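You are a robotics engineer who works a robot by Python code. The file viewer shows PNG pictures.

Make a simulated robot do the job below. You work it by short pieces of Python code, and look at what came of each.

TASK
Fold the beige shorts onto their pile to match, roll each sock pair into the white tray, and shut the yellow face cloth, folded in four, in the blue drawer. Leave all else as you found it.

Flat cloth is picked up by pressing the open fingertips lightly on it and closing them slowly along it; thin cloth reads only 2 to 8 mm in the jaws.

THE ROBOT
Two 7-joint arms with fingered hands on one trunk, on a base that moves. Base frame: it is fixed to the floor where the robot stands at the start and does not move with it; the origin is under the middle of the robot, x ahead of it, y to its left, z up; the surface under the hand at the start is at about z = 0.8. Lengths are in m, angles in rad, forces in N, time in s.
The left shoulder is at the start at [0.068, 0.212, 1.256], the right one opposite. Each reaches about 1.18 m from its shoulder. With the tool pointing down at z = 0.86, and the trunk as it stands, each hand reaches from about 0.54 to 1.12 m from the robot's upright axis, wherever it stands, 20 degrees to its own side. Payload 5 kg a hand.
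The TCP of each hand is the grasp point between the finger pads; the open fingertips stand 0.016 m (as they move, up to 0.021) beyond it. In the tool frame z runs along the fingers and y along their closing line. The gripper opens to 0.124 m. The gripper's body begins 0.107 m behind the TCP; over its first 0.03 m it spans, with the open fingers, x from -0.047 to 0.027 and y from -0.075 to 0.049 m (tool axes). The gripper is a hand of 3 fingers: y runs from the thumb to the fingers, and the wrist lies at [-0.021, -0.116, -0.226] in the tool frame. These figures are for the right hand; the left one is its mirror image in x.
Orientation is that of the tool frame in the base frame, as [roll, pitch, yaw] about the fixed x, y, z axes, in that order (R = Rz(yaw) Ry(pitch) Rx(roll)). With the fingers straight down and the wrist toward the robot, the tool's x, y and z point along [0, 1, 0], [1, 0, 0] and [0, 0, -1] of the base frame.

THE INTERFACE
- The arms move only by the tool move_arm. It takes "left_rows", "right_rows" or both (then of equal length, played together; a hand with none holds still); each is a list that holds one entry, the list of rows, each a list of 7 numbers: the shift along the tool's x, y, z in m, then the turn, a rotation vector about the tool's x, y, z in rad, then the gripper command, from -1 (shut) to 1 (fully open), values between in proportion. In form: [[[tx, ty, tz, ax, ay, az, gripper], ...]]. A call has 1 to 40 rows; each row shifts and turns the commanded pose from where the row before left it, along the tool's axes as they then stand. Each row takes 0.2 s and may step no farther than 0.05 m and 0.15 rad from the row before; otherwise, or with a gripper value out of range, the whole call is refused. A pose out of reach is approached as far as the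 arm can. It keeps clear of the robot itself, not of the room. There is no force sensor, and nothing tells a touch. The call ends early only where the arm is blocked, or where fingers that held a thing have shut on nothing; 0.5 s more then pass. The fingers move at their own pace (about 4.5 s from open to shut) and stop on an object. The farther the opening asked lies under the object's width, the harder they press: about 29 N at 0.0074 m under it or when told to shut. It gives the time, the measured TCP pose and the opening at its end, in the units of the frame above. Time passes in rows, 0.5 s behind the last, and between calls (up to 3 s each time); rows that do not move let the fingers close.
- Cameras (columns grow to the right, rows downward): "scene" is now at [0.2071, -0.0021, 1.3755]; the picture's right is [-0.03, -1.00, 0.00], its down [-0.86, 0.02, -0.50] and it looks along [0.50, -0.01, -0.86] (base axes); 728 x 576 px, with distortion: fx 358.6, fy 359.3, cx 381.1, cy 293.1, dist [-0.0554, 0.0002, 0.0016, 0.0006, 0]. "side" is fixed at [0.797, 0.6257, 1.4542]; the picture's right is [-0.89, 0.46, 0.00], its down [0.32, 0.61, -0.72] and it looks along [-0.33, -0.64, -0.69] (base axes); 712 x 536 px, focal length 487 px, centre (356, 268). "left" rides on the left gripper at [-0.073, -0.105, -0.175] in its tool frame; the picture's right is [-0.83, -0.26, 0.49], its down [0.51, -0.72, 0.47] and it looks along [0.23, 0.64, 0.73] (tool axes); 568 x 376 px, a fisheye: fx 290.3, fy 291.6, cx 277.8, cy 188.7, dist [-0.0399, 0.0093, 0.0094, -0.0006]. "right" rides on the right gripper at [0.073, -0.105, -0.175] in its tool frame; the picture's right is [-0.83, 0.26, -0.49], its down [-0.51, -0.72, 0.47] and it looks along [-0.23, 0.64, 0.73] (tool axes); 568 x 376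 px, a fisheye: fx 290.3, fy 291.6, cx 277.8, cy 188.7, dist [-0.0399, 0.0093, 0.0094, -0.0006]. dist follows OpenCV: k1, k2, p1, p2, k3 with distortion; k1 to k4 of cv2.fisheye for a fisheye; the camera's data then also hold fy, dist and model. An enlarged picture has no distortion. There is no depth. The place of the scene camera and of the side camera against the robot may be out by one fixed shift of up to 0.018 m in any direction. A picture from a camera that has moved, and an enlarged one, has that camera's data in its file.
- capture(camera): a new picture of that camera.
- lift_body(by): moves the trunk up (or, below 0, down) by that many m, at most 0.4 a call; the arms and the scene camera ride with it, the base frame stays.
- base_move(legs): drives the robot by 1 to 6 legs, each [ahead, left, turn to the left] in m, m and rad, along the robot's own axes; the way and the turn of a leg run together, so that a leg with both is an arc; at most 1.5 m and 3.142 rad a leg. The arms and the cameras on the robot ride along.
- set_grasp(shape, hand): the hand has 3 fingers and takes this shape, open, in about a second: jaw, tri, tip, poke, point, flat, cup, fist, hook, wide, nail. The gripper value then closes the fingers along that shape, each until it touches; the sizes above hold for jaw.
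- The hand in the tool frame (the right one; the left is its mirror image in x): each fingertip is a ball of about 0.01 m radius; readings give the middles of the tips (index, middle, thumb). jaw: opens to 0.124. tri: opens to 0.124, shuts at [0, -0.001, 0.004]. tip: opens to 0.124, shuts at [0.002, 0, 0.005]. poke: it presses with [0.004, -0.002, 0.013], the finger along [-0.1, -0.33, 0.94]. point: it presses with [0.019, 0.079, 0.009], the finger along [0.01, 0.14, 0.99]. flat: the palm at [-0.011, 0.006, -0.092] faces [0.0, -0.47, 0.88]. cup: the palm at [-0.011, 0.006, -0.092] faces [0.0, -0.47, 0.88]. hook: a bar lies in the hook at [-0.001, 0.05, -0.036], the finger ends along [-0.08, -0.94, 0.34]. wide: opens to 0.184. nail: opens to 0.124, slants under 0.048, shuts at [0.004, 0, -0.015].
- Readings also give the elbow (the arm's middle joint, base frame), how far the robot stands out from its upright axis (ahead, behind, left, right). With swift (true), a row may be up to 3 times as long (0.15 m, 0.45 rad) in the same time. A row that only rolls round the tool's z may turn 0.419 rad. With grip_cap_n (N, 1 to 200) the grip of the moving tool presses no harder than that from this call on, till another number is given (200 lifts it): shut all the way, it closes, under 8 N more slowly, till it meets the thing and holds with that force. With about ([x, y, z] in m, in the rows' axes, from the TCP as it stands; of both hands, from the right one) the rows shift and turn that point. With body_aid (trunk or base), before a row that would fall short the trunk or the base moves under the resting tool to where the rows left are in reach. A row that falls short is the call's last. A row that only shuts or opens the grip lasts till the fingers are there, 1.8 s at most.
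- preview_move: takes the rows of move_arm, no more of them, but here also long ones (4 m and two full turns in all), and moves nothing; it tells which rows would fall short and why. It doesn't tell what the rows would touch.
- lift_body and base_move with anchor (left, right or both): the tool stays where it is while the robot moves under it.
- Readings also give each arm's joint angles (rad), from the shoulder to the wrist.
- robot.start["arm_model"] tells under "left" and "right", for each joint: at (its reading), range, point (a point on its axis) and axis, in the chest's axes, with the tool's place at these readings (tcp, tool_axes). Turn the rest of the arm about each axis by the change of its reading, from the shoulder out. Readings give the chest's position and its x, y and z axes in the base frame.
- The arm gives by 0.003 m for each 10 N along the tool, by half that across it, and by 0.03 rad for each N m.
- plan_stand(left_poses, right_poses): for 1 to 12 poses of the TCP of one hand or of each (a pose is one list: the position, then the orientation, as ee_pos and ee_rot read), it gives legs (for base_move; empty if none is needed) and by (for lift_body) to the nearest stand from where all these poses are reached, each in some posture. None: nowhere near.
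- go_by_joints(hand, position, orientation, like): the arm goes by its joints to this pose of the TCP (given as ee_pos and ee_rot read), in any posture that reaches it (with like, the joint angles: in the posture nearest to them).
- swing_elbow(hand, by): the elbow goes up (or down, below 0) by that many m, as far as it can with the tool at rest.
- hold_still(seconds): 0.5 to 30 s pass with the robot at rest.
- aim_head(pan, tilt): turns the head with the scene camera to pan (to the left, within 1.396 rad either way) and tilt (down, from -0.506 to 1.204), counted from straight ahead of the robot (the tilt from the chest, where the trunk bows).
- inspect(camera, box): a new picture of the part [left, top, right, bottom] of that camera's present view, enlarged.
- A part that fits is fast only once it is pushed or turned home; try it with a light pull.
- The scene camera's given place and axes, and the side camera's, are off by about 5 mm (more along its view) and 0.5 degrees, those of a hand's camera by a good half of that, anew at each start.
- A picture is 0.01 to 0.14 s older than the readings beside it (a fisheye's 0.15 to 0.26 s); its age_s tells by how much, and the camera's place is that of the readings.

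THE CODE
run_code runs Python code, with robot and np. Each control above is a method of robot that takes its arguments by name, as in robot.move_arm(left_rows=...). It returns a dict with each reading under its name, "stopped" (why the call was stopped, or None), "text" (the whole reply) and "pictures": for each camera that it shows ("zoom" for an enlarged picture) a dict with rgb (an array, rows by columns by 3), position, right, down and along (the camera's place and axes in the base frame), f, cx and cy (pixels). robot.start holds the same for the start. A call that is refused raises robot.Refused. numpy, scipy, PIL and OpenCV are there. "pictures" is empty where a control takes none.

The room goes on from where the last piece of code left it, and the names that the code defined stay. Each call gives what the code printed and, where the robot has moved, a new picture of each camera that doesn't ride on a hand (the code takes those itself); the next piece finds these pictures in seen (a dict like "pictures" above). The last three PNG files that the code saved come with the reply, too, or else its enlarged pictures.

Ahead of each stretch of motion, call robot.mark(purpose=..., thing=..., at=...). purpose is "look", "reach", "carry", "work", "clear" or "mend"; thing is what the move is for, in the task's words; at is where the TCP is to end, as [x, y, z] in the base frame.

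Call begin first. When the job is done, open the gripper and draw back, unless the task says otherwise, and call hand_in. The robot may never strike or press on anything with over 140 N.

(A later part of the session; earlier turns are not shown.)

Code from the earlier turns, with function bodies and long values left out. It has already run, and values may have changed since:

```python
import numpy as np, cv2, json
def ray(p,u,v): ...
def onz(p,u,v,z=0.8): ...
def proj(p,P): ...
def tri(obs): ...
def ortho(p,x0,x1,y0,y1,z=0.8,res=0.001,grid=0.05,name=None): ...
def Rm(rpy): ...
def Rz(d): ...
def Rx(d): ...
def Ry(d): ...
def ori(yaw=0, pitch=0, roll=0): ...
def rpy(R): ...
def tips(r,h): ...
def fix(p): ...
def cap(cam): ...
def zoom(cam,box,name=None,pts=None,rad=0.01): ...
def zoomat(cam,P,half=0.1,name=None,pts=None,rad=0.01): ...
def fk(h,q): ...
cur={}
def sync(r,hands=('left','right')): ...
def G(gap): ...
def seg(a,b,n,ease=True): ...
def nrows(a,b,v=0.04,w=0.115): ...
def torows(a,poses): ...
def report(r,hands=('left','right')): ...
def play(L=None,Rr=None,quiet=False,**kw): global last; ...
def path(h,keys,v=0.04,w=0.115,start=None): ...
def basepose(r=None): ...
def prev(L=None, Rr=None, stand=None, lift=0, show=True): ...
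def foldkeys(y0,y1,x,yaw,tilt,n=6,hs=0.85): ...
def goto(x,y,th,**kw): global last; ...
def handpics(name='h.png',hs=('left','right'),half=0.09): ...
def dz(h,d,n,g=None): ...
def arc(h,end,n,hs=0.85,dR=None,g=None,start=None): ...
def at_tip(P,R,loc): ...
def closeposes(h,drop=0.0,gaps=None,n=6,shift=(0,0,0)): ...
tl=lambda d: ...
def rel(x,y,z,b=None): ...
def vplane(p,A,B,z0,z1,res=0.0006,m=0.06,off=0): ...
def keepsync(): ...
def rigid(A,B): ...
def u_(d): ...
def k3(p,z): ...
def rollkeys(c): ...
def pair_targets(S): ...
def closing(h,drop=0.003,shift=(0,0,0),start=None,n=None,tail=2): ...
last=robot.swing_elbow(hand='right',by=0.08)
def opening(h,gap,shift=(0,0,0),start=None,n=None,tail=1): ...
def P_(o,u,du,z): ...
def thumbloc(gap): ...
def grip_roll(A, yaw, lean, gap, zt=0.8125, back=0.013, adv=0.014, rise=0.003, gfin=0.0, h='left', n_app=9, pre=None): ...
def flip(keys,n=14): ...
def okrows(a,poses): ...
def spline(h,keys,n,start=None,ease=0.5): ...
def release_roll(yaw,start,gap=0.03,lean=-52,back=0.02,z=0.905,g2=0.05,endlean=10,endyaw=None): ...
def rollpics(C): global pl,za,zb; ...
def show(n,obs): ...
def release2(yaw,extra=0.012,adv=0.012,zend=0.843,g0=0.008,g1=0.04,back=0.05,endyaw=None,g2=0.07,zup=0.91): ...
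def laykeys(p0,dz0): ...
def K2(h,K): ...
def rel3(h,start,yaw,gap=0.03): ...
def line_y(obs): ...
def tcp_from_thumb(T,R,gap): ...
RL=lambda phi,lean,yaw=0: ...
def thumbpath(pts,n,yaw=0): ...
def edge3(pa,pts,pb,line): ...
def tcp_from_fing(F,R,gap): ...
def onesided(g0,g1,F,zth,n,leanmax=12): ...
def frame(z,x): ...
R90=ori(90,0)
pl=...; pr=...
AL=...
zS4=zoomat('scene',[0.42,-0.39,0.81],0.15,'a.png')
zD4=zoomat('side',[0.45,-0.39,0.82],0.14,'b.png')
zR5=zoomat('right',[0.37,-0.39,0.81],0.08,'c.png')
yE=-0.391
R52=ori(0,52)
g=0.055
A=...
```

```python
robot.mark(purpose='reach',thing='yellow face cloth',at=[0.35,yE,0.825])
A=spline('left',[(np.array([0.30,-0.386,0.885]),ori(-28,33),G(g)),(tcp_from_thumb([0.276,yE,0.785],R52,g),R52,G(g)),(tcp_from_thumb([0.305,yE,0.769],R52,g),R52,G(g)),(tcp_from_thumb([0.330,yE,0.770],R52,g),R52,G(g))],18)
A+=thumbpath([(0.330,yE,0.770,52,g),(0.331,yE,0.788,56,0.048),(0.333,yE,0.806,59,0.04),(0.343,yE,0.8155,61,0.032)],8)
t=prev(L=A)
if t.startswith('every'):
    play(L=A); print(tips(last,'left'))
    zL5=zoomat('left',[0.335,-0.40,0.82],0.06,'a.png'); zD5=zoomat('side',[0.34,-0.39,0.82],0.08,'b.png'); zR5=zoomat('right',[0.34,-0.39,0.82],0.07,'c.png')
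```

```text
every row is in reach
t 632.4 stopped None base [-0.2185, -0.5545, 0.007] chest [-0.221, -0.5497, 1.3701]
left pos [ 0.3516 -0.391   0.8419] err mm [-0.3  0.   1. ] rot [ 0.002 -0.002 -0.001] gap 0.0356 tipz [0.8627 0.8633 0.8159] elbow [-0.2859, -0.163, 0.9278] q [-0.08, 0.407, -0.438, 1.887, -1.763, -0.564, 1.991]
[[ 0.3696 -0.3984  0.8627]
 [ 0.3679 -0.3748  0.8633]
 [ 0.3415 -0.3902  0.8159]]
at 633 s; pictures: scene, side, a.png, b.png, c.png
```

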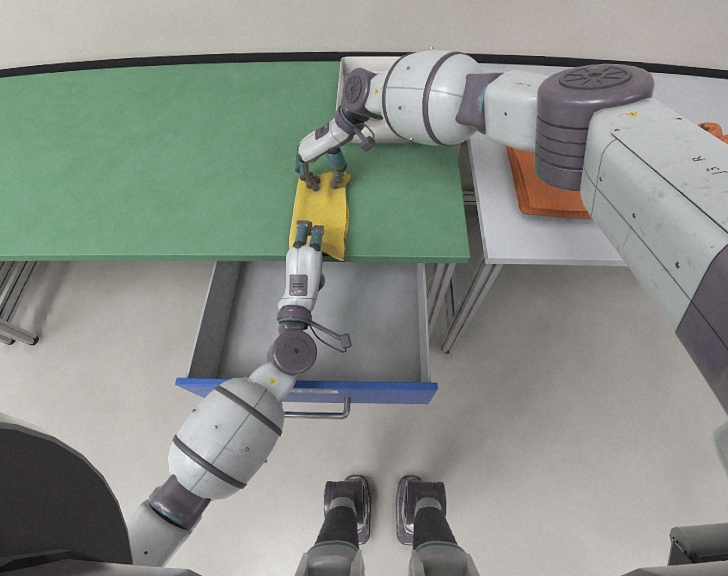

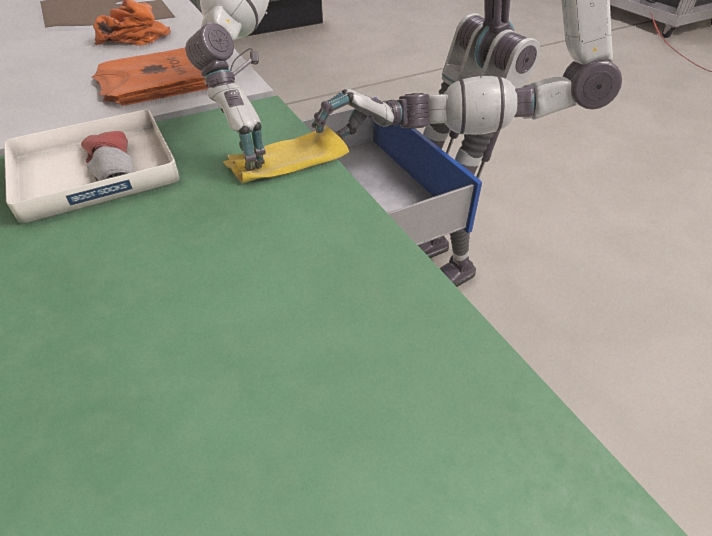

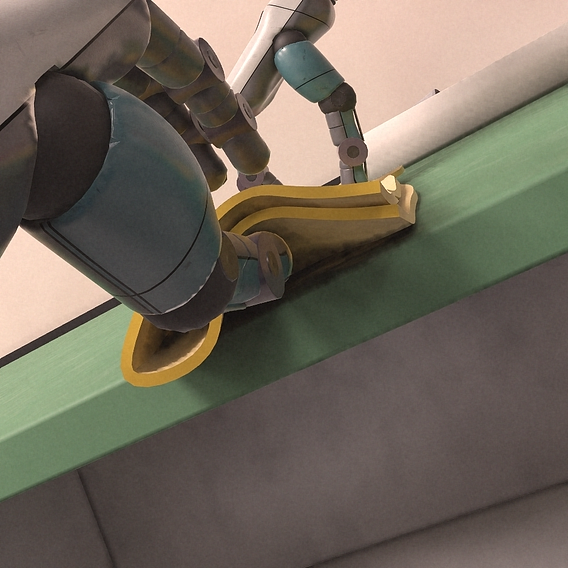

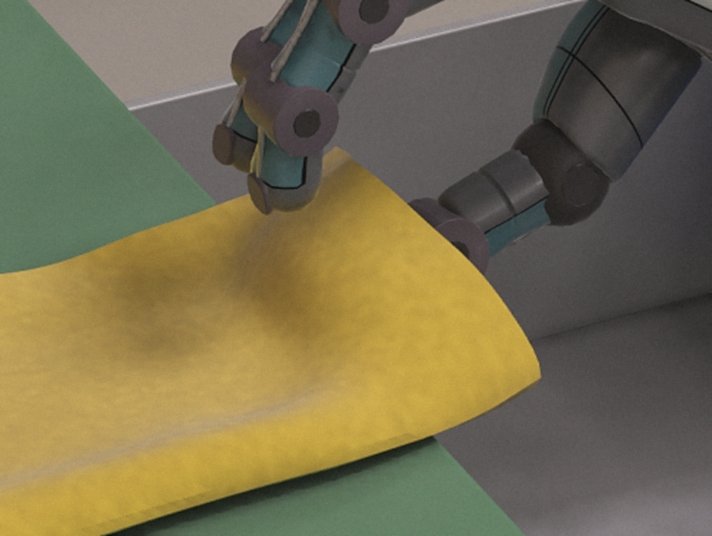

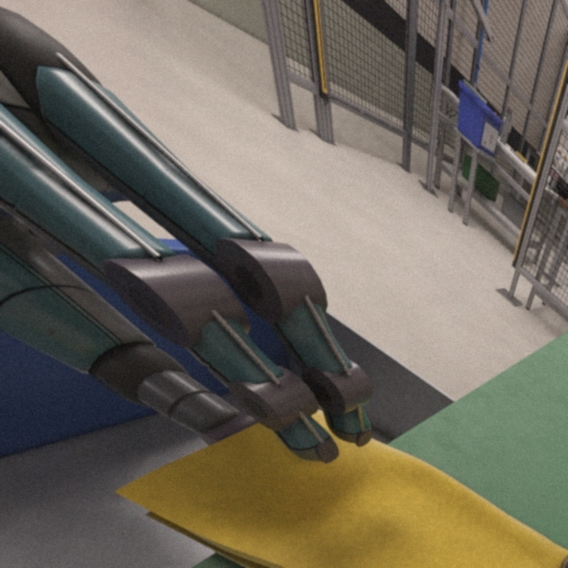

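```python
A=thumbpath([(0.343,yE,0.8155,61,0.032),(0.346,yE,0.817,60,0.016),(0.348,yE,0.819,58,0.0)],6); A+=[A[-1]]*3
r=play(L=A,grip_cap_n=16)
AR=spline('right',[(np.array([0.545,-0.395,0.86]),R90,G(0.038)),(np.array([0.47,-0.56,0.94]),ori(72,12),G(0.045)),(np.array([0.30,-0.73,0.94]),ori(48,28),G(0.05))],20)
zL5=zoomat('left',[0.335,-0.40,0.82],0.06,'a.png'); zD5=zoomat('side',[0.34,-0.39,0.82],0.08,'b.png')
```

```text
t 635.0 stopped None base [-0.2185, -0.5545, 0.007] chest [-0.221, -0.5496, 1.3701]
left pos [ 0.3506 -0.3916  0.8325] err mm [-0.2 -0.6  0.5] rot [ 0.002 -0.002  0.   ] gap 0.0 tipz [0.8365 0.8342 0.8184] elbow [-0.292, -0.1729, 0.9249] q [-0.093, 0.382, -0.412, 1.895, -1.679, -0.513, 1.902]
at 635 s; pictures: scene, side, a.png, b.png
```

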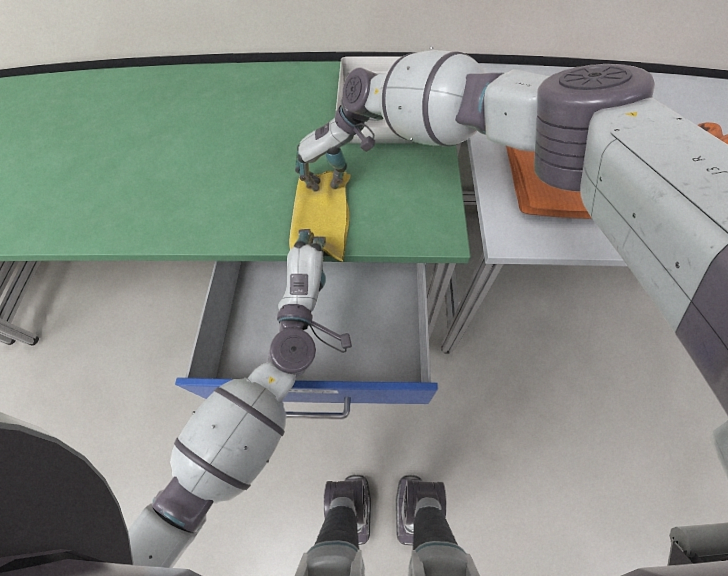

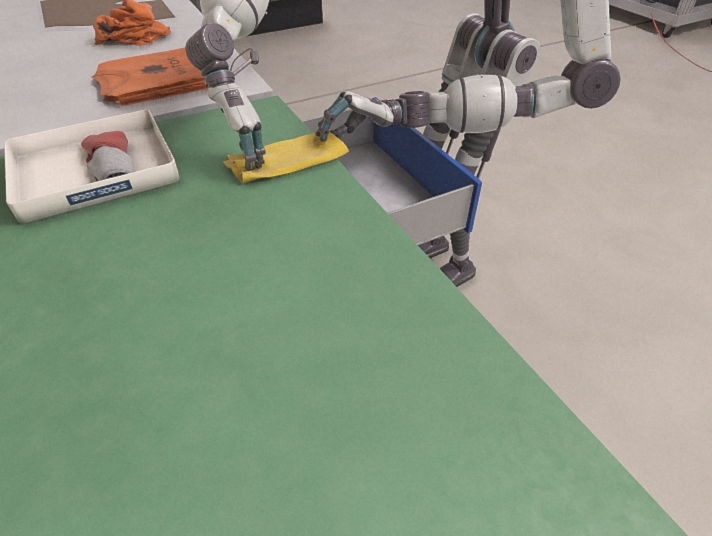

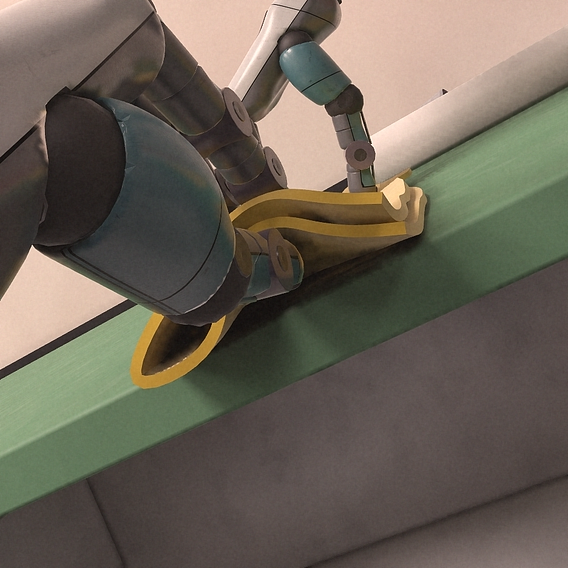

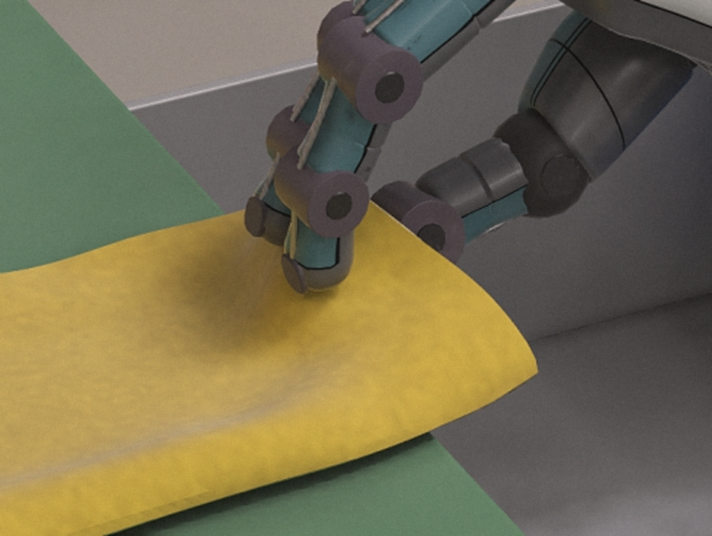

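```python
print(last['left_fingertips'])
robot.mark(purpose='carry',thing='yellow face cloth',at=[0.145,yE,0.905])
AL=[cur['left']]*3
AL+=spline('left',[(np.array([0.345,yE,0.90]),ori(0,42),-1),(np.array([0.325,yE,1.0]),ori(0,20),-1),(np.array([0.28,yE,1.045]),ori(0,4),-1),(np.array([0.20,yE,1.0]),ori(0,-8),-1),(np.array([0.15,yE,0.915]),ori(0,-10),-1)],32)
ARp=AR+[AR[-1]]*(len(AL)-len(AR))
t=prev(L=AL,Rr=ARp)
if t.startswith('every'):
    play(L=AL,Rr=ARp); print(last['left_fingertips'])
    zR4=zoomat('right',[0.15,-0.39,0.77],0.17,'a.png'); zD4=zoomat('side',[0.15,-0.39,0.77],0.17,'b.png'); zL4=zoomat('left',[0.145,-0.39,0.80],0.13,'c.png')
```

```text
[[-0.0076, 0.0079, 0.0051], [0.0162, 0.0058, 0.0062], [0.0002, -0.0141, 0.0041]]
left hand would fall short: row 26, 27, 29, 31 (row 26: joint 4 at its end (1 is at the shoulder); short by 0.009 m and 0.017 rad; no clear posture reaches the last pose from here; it does with the base 0.0 m ahead and 0.1 to the left; it does with the tool turned by [0.0, 0.262, 0.0] rad about the base axes; with body_aid the robot looks for a place from which the rows are in reach)
at 635 s; pictures: scene, side
```

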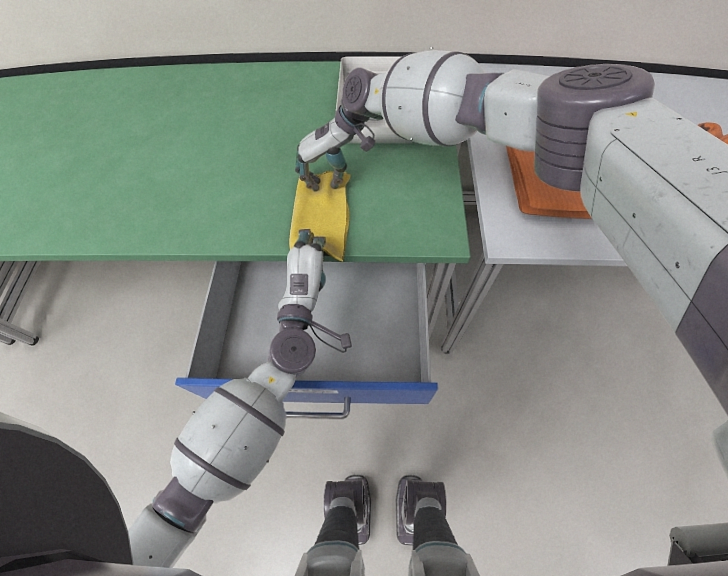

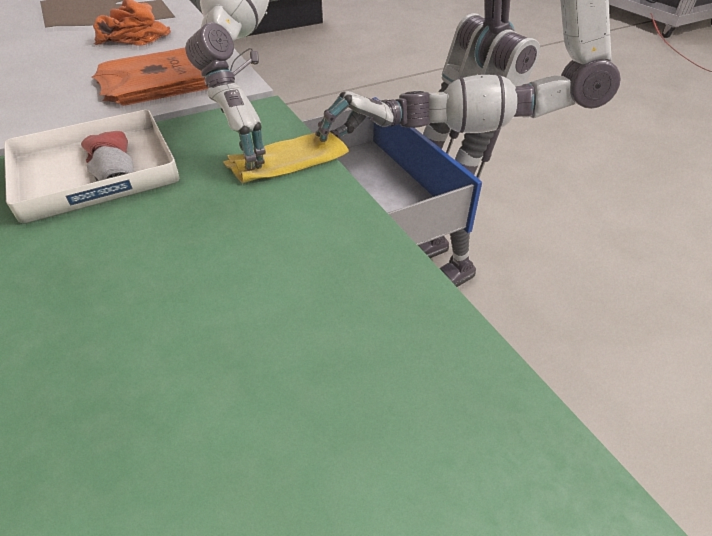

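```python
yD=-0.45
robot.mark(purpose='carry',thing='yellow face cloth',at=[0.15,yD,0.90])
AL=[cur['left']]*3
AL+=spline('left',[(np.array([0.345,yE,0.90]),ori(0,42),-1),(np.array([0.33,yE,1.0]),ori(0,20),-1),(np.array([0.29,-0.405,1.045]),ori(0,2),-1),(np.array([0.21,-0.435,0.99]),ori(0,-10),-1),(np.array([0.15,yD,0.903]),ori(0,-13),-1)],32)
ARp=AR+[AR[-1]]*(len(AL)-len(AR))
t=prev(L=AL,Rr=ARp)
if t.startswith('every'):
    play(L=AL,Rr=ARp); print(last['left_fingertips'])
    zR4=zoomat('right',[0.15,yD,0.77],0.17,'a.png'); zD4=zoomat('side',[0.15,yD,0.77],0.17,'b.png'); zL4=zoomat('left',[0.145,yD,0.80],0.13,'c.png')
```

```text
every row is in reach
t 642.5 stopped None base [-0.2185, -0.5545, 0.007] chest [-0.221, -0.5496, 1.3704]
left pos [ 0.1504 -0.4514  0.9032] err mm [ 0.4 -1.4  0.2] rot [-0.003 -0.003  0.001] gap 0.0 tipz [0.8971 0.8969 0.9023] elbow [-0.152, -0.118, 0.9431] q [0.23, 0.52, -0.62, 2.466, 0.18, -1.852, 0.817]
right pos [ 0.2998 -0.7307  0.9387] err mm [-0.2 -0.7 -1.3] rot [ 0.001  0.002 -0.001] gap 0.05 tipz [0.9507 0.9511 0.9192] elbow [-0.03, -1.208, 1.325] q [1.62, 1.269, -2.161, 2.178, -0.915, -0.227, 2.105]
[[-0.0077, 0.0064, 0.0048], [0.016, 0.0044, 0.0054], [0.0002, -0.0141, 0.0041]]
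at 643 s; pictures: scene, side, a.png, b.png, c.png
```

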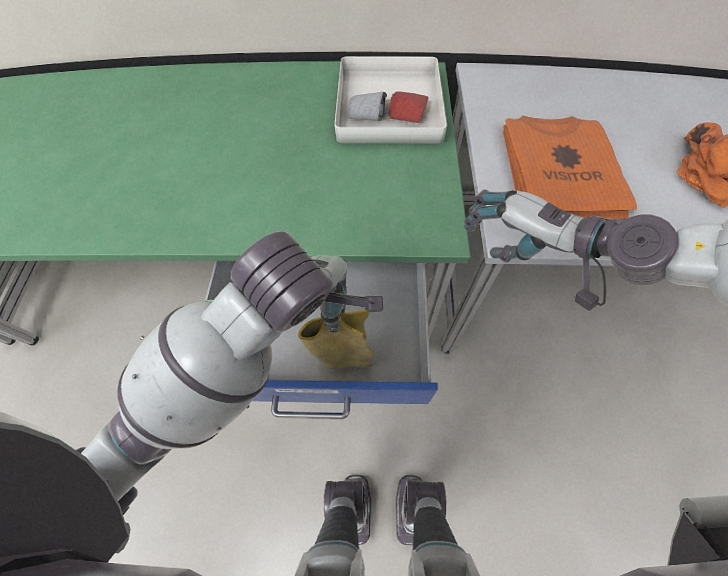

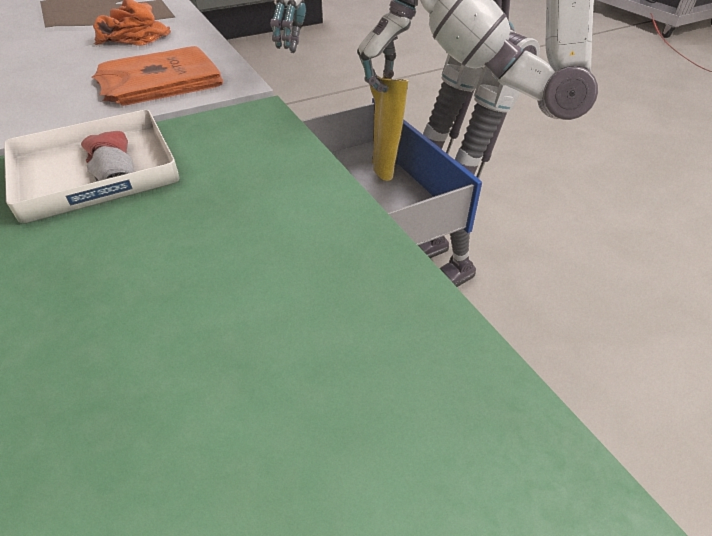

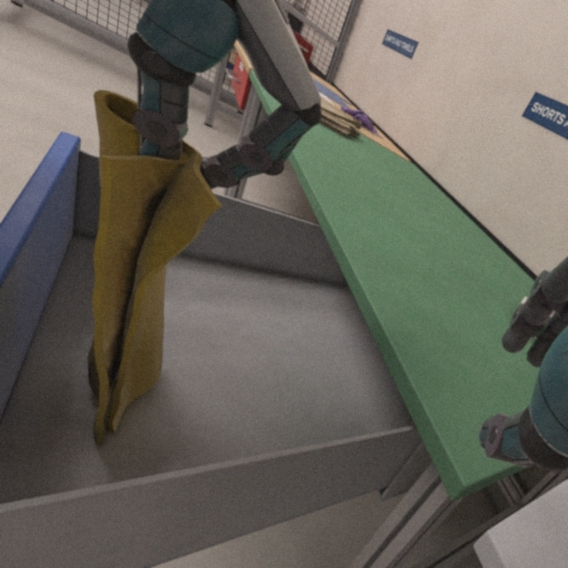

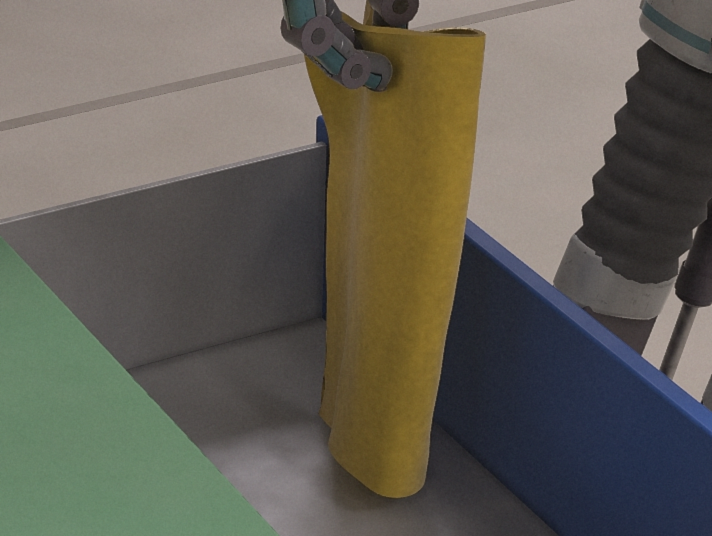

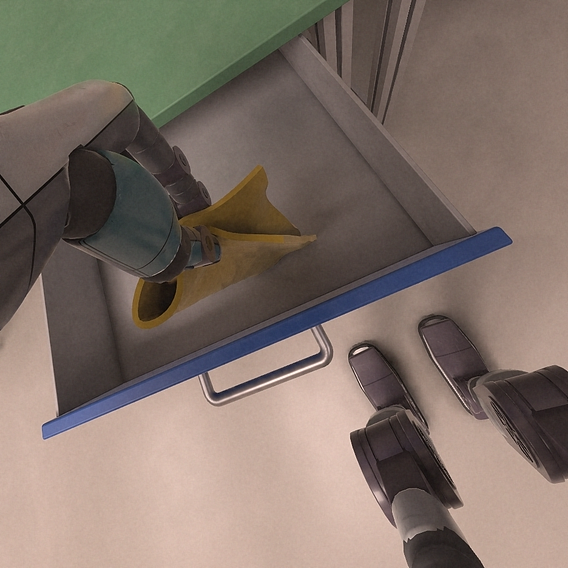

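```python
print(tri([(zR4,100,443),(zL4,316,237)]), tri([(zR4,135,392),(zD4,400,497)]))
robot.mark(purpose='work',thing='yellow face cloth',at=[0.312,yD,0.765])
A=spline('left',[(np.array([0.18,yD,0.884]),ori(0,-10),-1),(np.array([0.24,yD,0.862]),ori(0,-3),-1),(np.array([0.30,yD,0.832]),ori(0,8),-1),(np.array([0.315,yD,0.80]),ori(0,18),-1),(np.array([0.311,yD,0.765]),ori(0,25),-1)],19)
t=prev(L=A)
if t.startswith('every'):
    play(L=A); print(last['left_fingertips'])
    zR4=zoomat('right',[0.25,yD,0.68],0.12,'a.png'); zD4=zoomat('side',[0.24,yD,0.70],0.15,'b.png'); zL4=zoomat('left',[0.26,yD,0.68],0.11,'c.png')
```

```text
(array([ 0.1313, -0.5168,  0.6404]), [0.006408155927470204, 0.0064081559274701905]) (array([ 0.1357, -0.4268,  0.6121]), [0.009239478326272307, 0.009239478326272324])
every row is in reach
t 647.5 stopped None base [-0.2185, -0.5545, 0.007] chest [-0.2202, -0.5496, 1.3701]
left pos [ 0.3113 -0.4508  0.7655] err mm [ 0.3 -0.8  0.5] rot [ 0.002 -0.005 -0.001] gap 0.0 tipz [0.7649 0.7623 0.7553] elbow [-0.2151, -0.1291, 0.934] q [0.087, 0.497, -0.674, 2.016, -0.576, -0.908, 1.077]
[[-0.0093, 0.0082, 0.0045], [0.0164, 0.0048, 0.0059], [-0.0012, -0.0129, 0.0052]]
at 648 s; pictures: scene, side, a.png, b.png, c.png
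```

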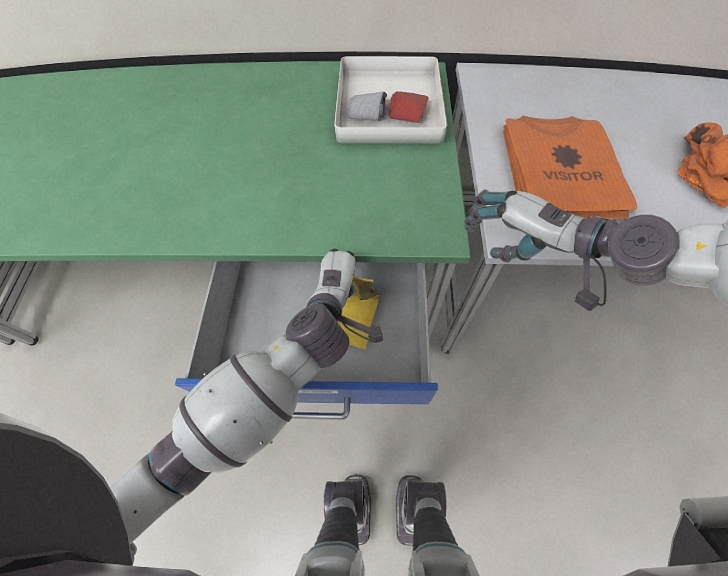

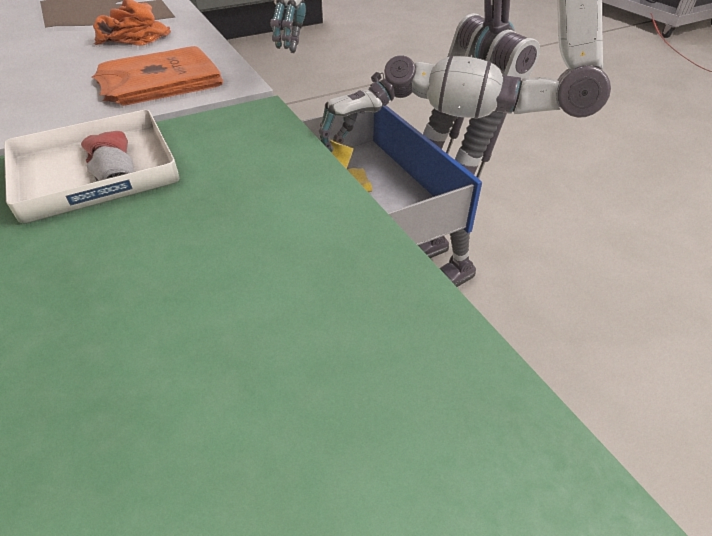

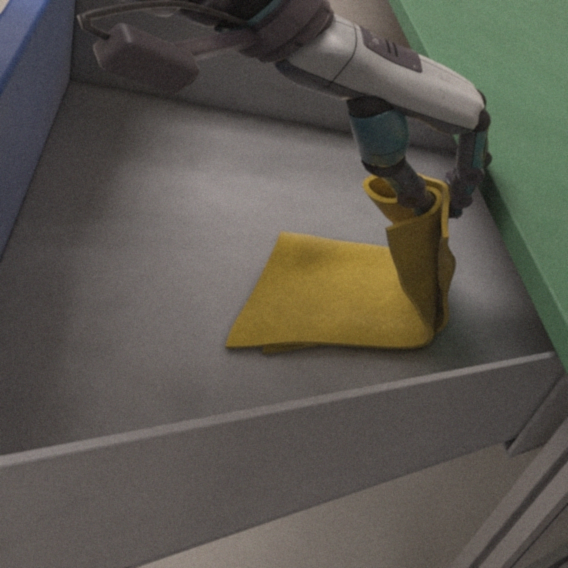

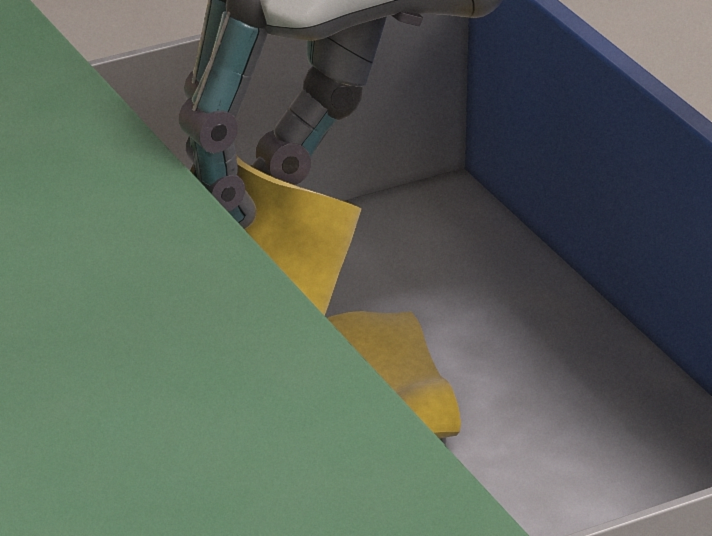

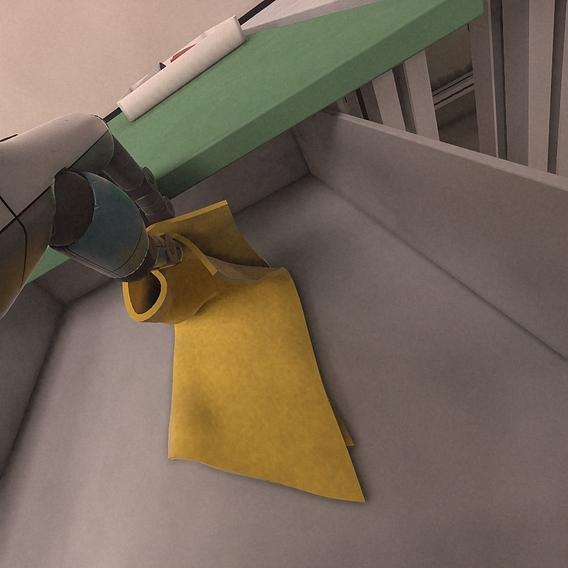

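```python
for n_,o in dict(inner=[(zR4,226,347),(zL4,365,502),(zD4,413,313)],outer=[(zR4,263,351),(zL4,355,445)],tube=[(zR4,281,233),(zL4,168,458),(zD4,459,433)],bend=[(zR4,428,346),(zL4,287,268)],
                 heldin=[(zR4,387,227),(zL4,214,274)],heldout=[(zR4,446,236),(zL4,227,202)],heldtube=[(zR4,365,185),(zL4,133,318),(zD4,360,209)]).items(): print(n_,tri(o))
print('tube side',[np.round(onz(zL4,u,v,0.636),3) for u,v in[(171,420),(174,370),(175,325)]],'open side',[np.round(onz(zL4,u,v,0.634),3) for u,v in[(345,445),(325,390),(310,340),(298,295)]])
```

```text
inner (array([ 0.1819, -0.4955,  0.6294]), [0.00038966800824018417, 0.0008384725185589405, 0.0011063044983401988])
outer (array([ 0.2032, -0.5055,  0.6313]), [0.0002792975129173458, 0.00027929751291736236])
tube (array([ 0.2204, -0.3684,  0.6367]), [0.0016952552336159477, 0.0016277790437888525, 0.0004745704535669804])
bend (array([ 0.3233, -0.5292,  0.6434]), [0.004028516715289765, 0.004028516715289623])
heldin (array([ 0.2603, -0.4845,  0.7546]), [0.0016757834786301487, 0.0016757834786302619])
heldout (array([ 0.2946, -0.5148,  0.7746]), [0.001217684725099441, 0.0012176847250993596])
heldtube (array([ 0.2539, -0.4221,  0.7542]), [0.002106919756588985, 0.0015296438075555851, 0.000978670564977645])
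tube side [array([ 0.244, -0.374,  0.636]), array([ 0.281, -0.381,  0.636]), array([ 0.327, -0.386,  0.636])] open side [array([ 0.204, -0.5  ,  0.634]), array([ 0.232, -0.505,  0.634]), array([ 0.265, -0.513,  0.634]), array([ 0.304, -0.523,  0.634])]
at 648 s; pictures: none, as the robot has not moved
```

```python
robot.mark(purpose='work',thing='yellow face cloth',at=[0.252,-0.444,0.676])
A=spline('left',[(np.array([0.288,-0.449,0.753]),ori(-6,30),-1),(np.array([0.263,-0.446,0.724]),ori(-11,28),-1),(np.array([0.253,-0.444,0.694]),ori(-12,22),-1),(np.array([0.252,-0.444,0.678]),ori(-12,17),-1)],13)
print([np.round(a[0]+a[1]@[-0.073,-0.105,-0.175],3) for a in A[-4:]])
t=prev(L=A)
if t.startswith('every'):
    play(L=A); print(last['left_fingertips'])
    zR4=zoomat('right',[0.26,yD,0.655],0.09,'a.png'); zS4=zoomat('scene',[0.26,yD,0.65],0.12,'b.png'); zL4=zoomat('left',[0.24,yD,0.655],0.09,'c.png')
```

```text
[array([ 0.078, -0.482,  0.817]), array([ 0.082, -0.482,  0.816]), array([ 0.086, -0.483,  0.815]), array([ 0.089, -0.484,  0.815])]
every row is in reach
t 650.9 stopped None base [-0.2185, -0.5545, 0.007] chest [-0.2199, -0.5495, 1.3697]
left pos [ 0.2526 -0.4442  0.6782] err mm [ 0.6 -0.2  0.2] rot [ 0.002 -0.002  0.003] gap 0.0 tipz [0.6751 0.674  0.6698] elbow [-0.213, -0.0757, 0.9639] q [0.093, 0.632, -0.78, 1.932, -0.422, -0.74, 1.047]
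[[-0.009, 0.0065, 0.0052], [0.0164, 0.0048, 0.0059], [-0.0016, -0.0124, 0.005]]
at 651 s; pictures: scene, side, a.png, b.png, c.png
```

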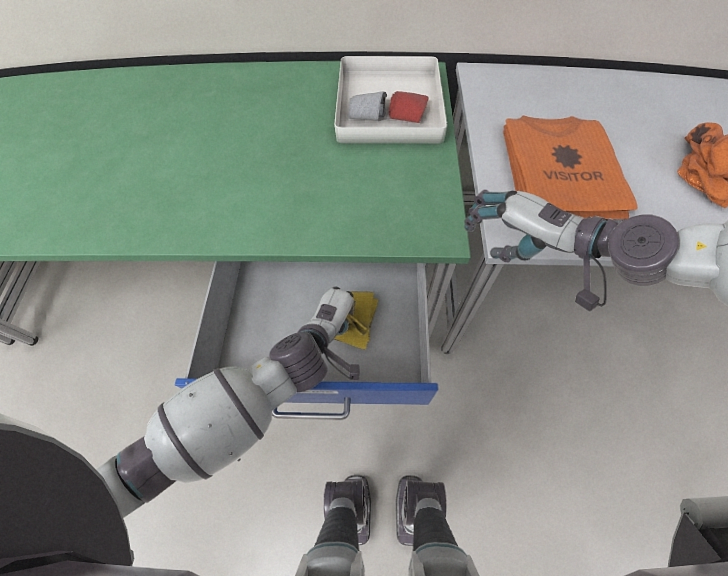

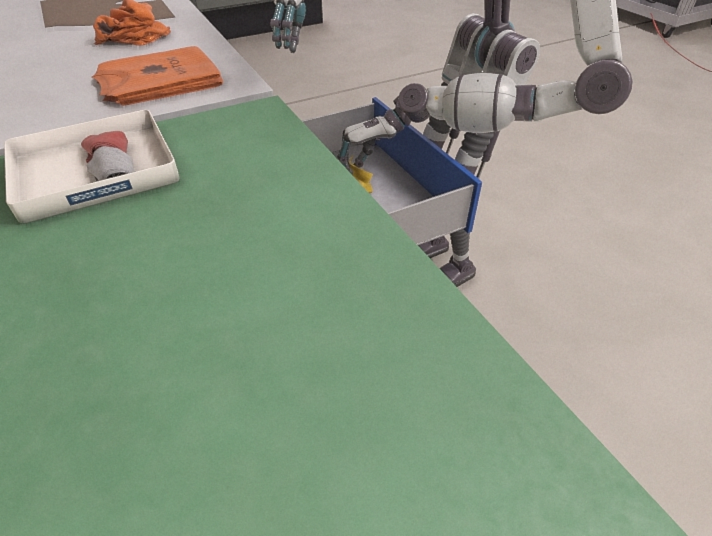

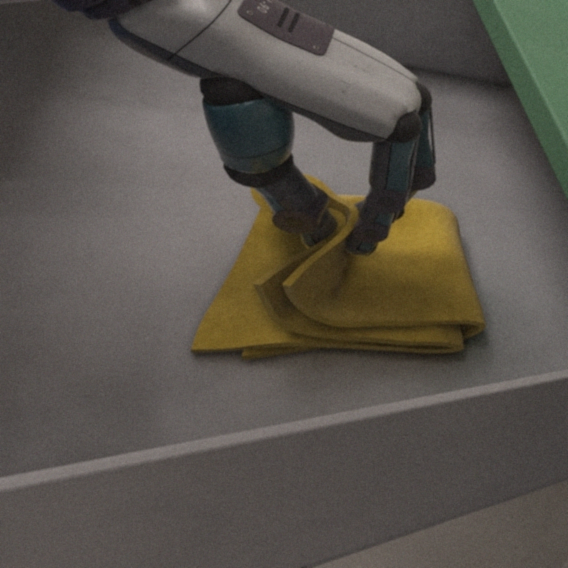

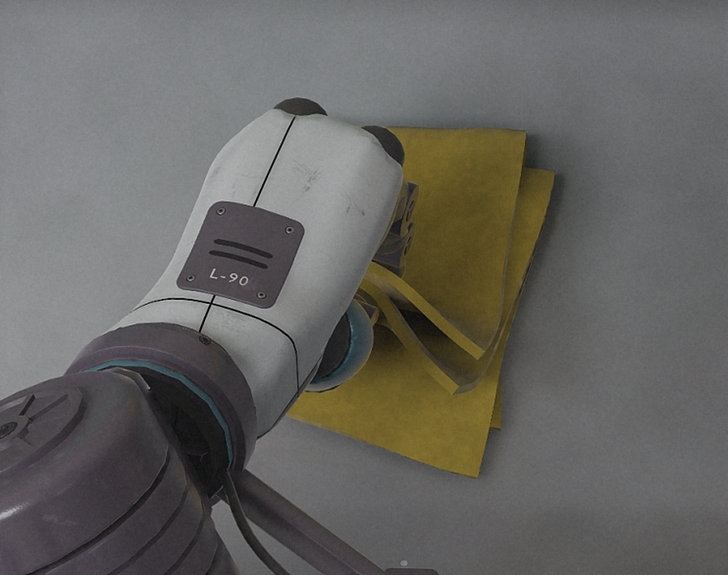

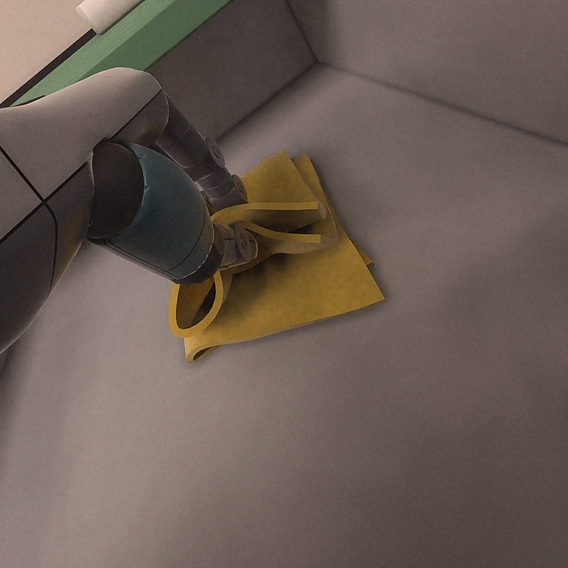

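```python
M={}
for n_,o in dict(inner=[(zR4,192,351),(zL4,384,299),(zS4,477,477)],outer=[(zR4,243,356),(zL4,374,265),(zS4,501,429)],infold=[(zR4,463,346),(zL4,305,154),(zS4,555,171)],outfold=[(zR4,485,328),(zL4,286,152),(zS4,526,131)],
                 hin=[(zR4,257,286),(zL4,324,240),(zS4,456,393)],hout=[(zR4,286,286),(zL4,321,206),(zS4,479,358)]).items():
    M[n_],e=tri(o); print(n_,M[n_],np.round(e,4))
print('outer top edge'); edge3(zR4,[(286,286),(297,305),(315,321),(340,327),(380,327),(430,324),(470,322)],zS4,[(479,358),(492,345),(500,325),(505,280),(513,220),(520,170),(526,131)])
print('inner top edge'); edge3(zR4,[(257,286),(268,308),(290,330),(330,341),(380,343),(430,345)],zS4,[(456,393),(475,388),(492,368),(508,325),(525,270),(542,220),(555,171)])
print('tube',onz(zL4,190,360,0.632))
```

```text
inner [ 0.1826 -0.4961  0.6289] [0.0022 0.0011 0.0026]
outer [ 0.2033 -0.5048  0.6282] [0.0014 0.0019 0.0031]
infold [ 0.3199 -0.5255  0.6348] [0.0018 0.0017 0.0031]
outfold [ 0.3377 -0.5134  0.6369] [0.0021 0.0019 0.0032]
hin [ 0.2026 -0.489   0.6737] [0.0012 0.0014 0.0025]
hout [ 0.2136 -0.4987  0.6834] [0.0014 0.0013 0.0025]
outer top edge
(286, 286) [ 0.2135 -0.4993  0.6856] 0.0018
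(297, 305) [ 0.2217 -0.4983  0.6658] 0.0013
(315, 321) [ 0.2322 -0.4999  0.6498] 0.0
(340, 327) [ 0.2447 -0.5054  0.6481] 0.0001
(380, 327) [ 0.267  -0.5072  0.646 ] 0.0001
(430, 324) [ 0.2961 -0.5102  0.6472] 0.0001
(470, 322) [ 0.3217 -0.5131  0.6481] 0.0
inner top edge
(257, 286) [ 0.2025 -0.4902  0.6764] 0.0016
(268, 308) [ 0.2111 -0.4888  0.6536] 0.0014
(290, 330) [ 0.2221 -0.4971  0.6395] 0.0
(330, 341) [ 0.2422 -0.5058  0.6348] 0.0001
(380, 343) [ 0.2683 -0.5133  0.6362] 0.0001
(430, 345) [ 0.2965 -0.5219  0.6385] 0.0001
tube [ 0.2206 -0.3702  0.632 ]
at 651 s; pictures: none, as the robot has not moved
```

```python
robot.mark(purpose='clear',thing='yellow face cloth',at=[0.235,-0.44,0.735])
Fp=cur['left'][0]+cur['left'][1]@np.array([0,0.0105,0.005]); A=[]; n=9
for i in range(n+1):
    s=min(1,(i+1)/n); g=0.05*s; R=ori(-12,17-11*s)
    A.append([tcp_from_fing(Fp+0.005*s*u_(-12)+[0,0,0.004*s],R,g),R,G(max(g,0.013))])
play(L=A)
zR4=zoomat('right',[0.25,yD,0.655],0.08,'a.png'); zL4=zoomat('left',[0.245,yD,0.665],0.07,'b.png')
```

```text
t 653.5 stopped None base [-0.2185, -0.5545, 0.007] chest [-0.2204, -0.5496, 1.37]
left pos [ 0.2339 -0.4405  0.6819] err mm [ 0.8 -0.5  0.3] rot [ 0.001 -0.006  0.004] gap 0.0484 tipz [0.6813 0.6814 0.6749] elbow [-0.1782, -0.0578, 0.977] q [0.183, 0.679, -0.848, 1.984, -0.157, -0.923, 0.935]
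at 653 s; pictures: scene, side, a.png, b.png
```

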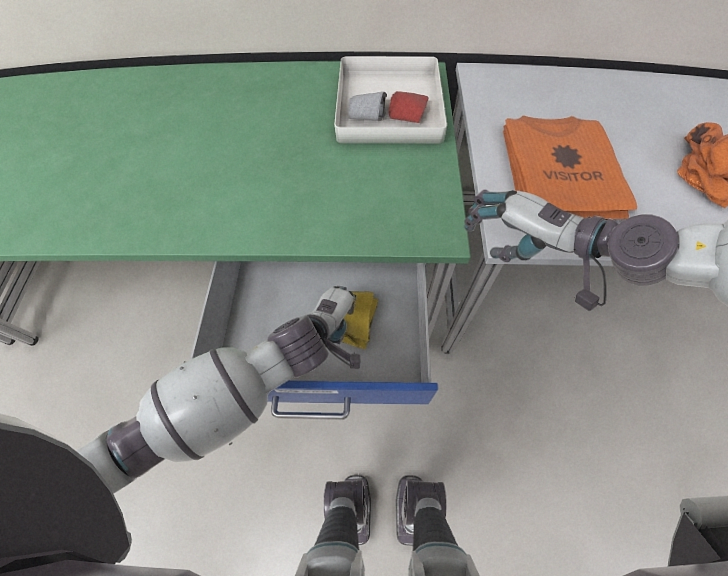

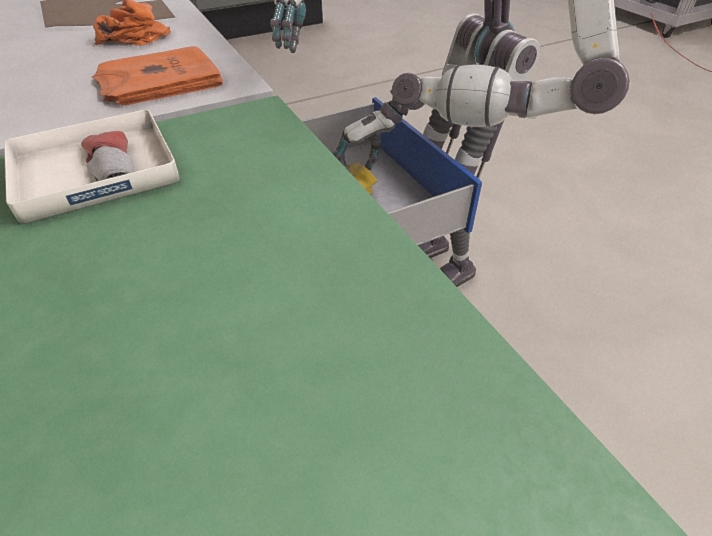

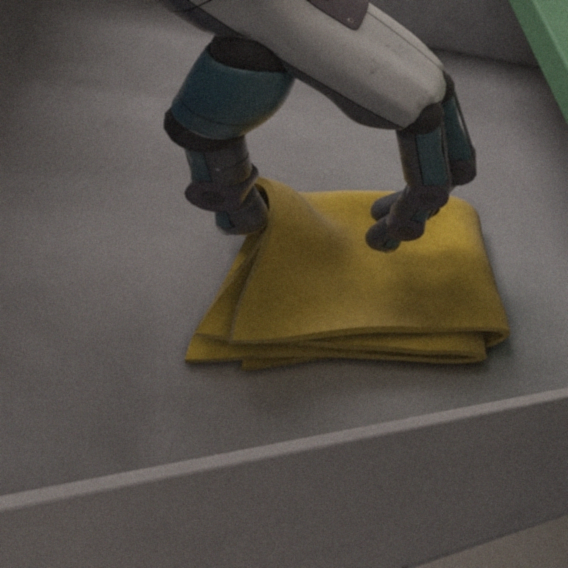

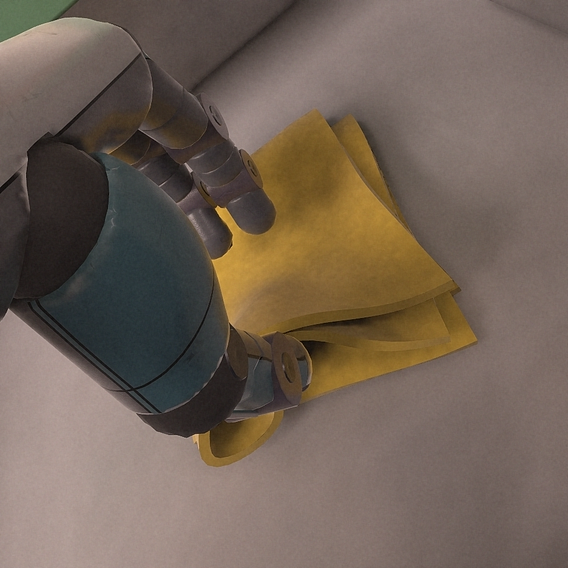

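```python
robot.mark(purpose='clear',thing='yellow face cloth',at=[0.15,-0.31,0.84])
p=cur['left'][0]; R=cur['left'][1]
A=spline('left',[(p-0.018*u_(-12)+[0,0,0.008],R,G(0.056)),(p-0.03*u_(-12)+[0,0,0.05],ori(-12,5),G(0.05)),(np.array([0.19,-0.39,0.81]),ori(-15,8),G(0.04)),(np.array([0.15,-0.31,0.84]),ori(-20,15),G(0.025))],16)
t=prev(L=A)
if t.startswith('every'):
    play(L=A)
    zR4=zoomat('right',[0.265,yD,0.64],0.09,'a.png'); zS4=zoomat('scene',[0.265,yD,0.64],0.12,'b.png'); zL4=zoomat('left',[0.265,yD,0.64],0.11,'c.png')
```

```text
every row is in reach
t 657.0 stopped None base [-0.2185, -0.5545, 0.007] chest [-0.2207, -0.5495, 1.3702]
left pos [ 0.1497 -0.3111  0.8403] err mm [-0.3 -1.1  0.3] rot [-0.004 -0.     0.001] gap 0.0248 tipz [0.8415 0.8411 0.8313] elbow [-0.2379, 0.1069, 1.189] q [-0.171, 1.232, -0.585, 2.388, -0.272, -0.679, 1.216]
at 657 s; pictures: scene, side, a.png, b.png, c.png
```

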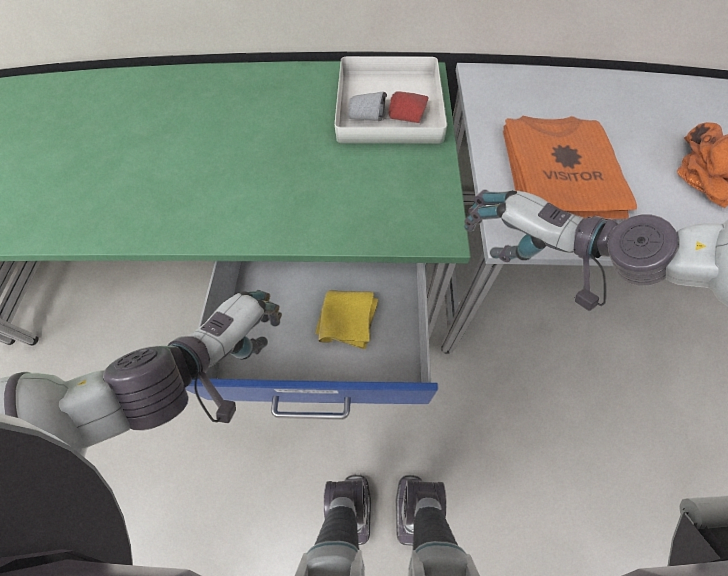

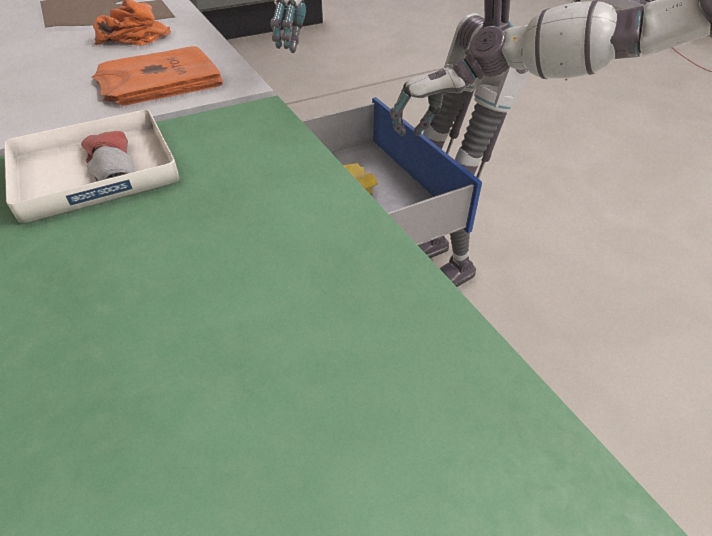

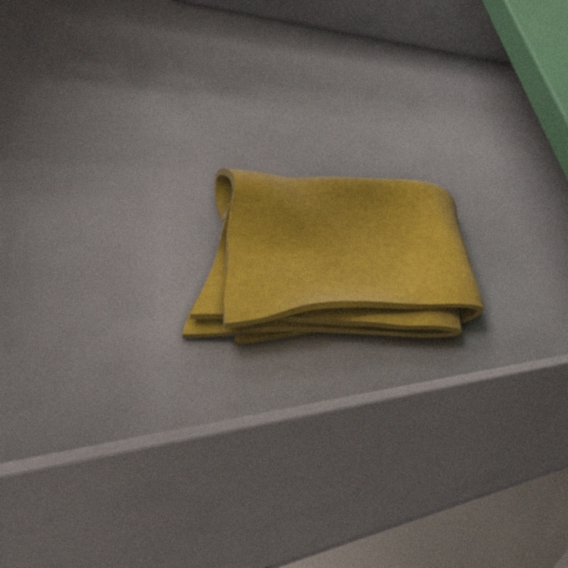

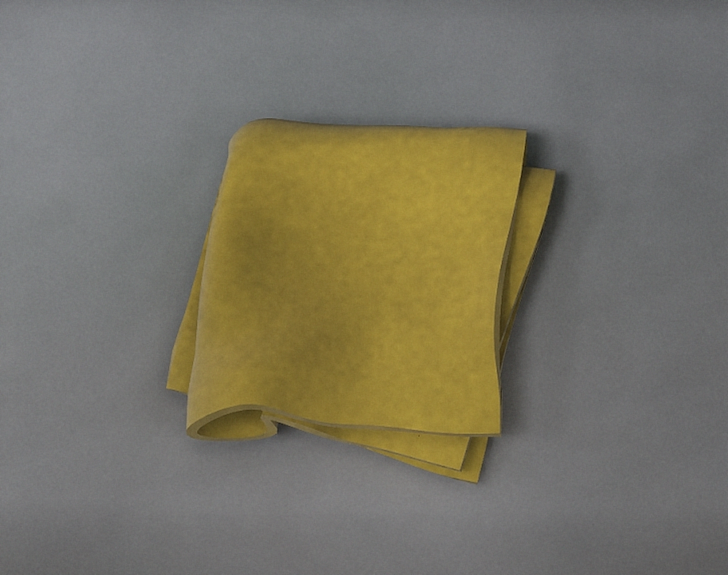

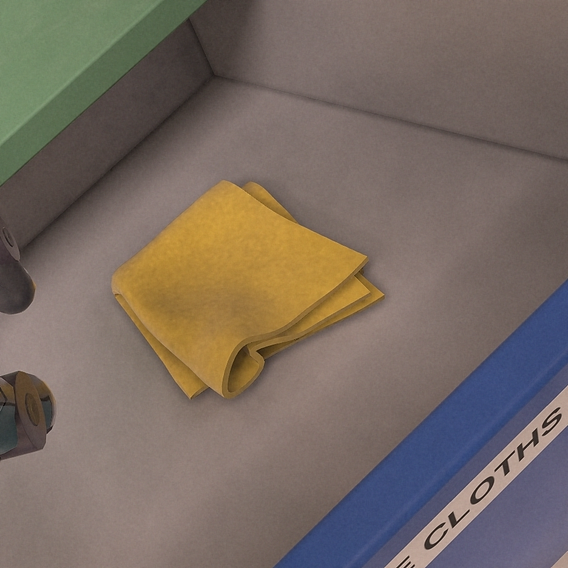

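```python
M={}
for n_,o in dict(c_top=[(zR4,225,324),(zL4,368,259),(zS4,500,434)],c_2=[(zR4,191,317),(zL4,370,293),(zS4,461,470)],c_3=[(zR4,183,335),(zL4,384,296),(zS4,478,481)],c_bot=[(zR4,236,340),(zS4,501,429)],
                 looptop=[(zR4,222,169),(zL4,223,392),(zS4,187,432)],lowtube=[(zL4,191,399),(zS4,166,388)],farleft=[(zL4,113,283),(zS4,232,138)],outfold=[(zR4,483,308),(zL4,225,181),(zS4,526,130)],kink=[(zL4,257,355),(zS4,264,412),(zR4,226,220)]).items():
    M[n_],e=tri(o); print(n_,M[n_],np.round(e,4))
cs=np.array([M[k] for k in('c_top','c_2','c_3','c_bot')]); print('corner spread',np.round(np.linalg.norm(cs[:,None,:2]-cs[None,:,:2],axis=2),3))
im=ortho(zS4,0.15,0.38,-0.56,-0.33,0.643,0.0005,0,'a.png').astype(int); m=(im[...,0]-im[...,2]>40); print('footprint',m.sum()*0.0005**2, 'of flat', m.sum()*0.0005**2/0.285**2)
zL5=zoomat('left',[0.22,-0.39,0.65],0.05,'b.png'); zD5=zoomat('side',[0.22,-0.42,0.65],0.08,'c.png')
```

```text
c_top [ 0.1971 -0.5045  0.6433] [0.002  0.0021 0.0038]
c_2 [ 0.1852 -0.489   0.6337] [0.0024 0.0017 0.0036]
c_3 [ 0.183  -0.4953  0.6256] [0.0024 0.0021 0.004 ]
c_bot [ 0.2037 -0.507   0.6332] [0.0024 0.0024]
looptop [ 0.1957 -0.3801  0.6508] [0.0014 0.0024 0.0029]
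lowtube [ 0.2293 -0.3655  0.6141] [0.0008 0.0008]
farleft [ 0.334  -0.3885  0.6402] [0.0006 0.0006]
outfold [ 0.335  -0.5137  0.6412] [0.0015 0.0031 0.0033]
kink [ 0.204  -0.4121  0.6388] [0.0009 0.0064 0.0055]
corner spread [[0.    0.02  0.017 0.007]
 [0.02  0.    0.007 0.026]
 [0.017 0.007 0.    0.024]
 [0.007 0.026 0.024 0.   ]]
footprint 0.01930875 of flat 0.23771929824561405
at 657 s; pictures: a.png, b.png, c.png
```

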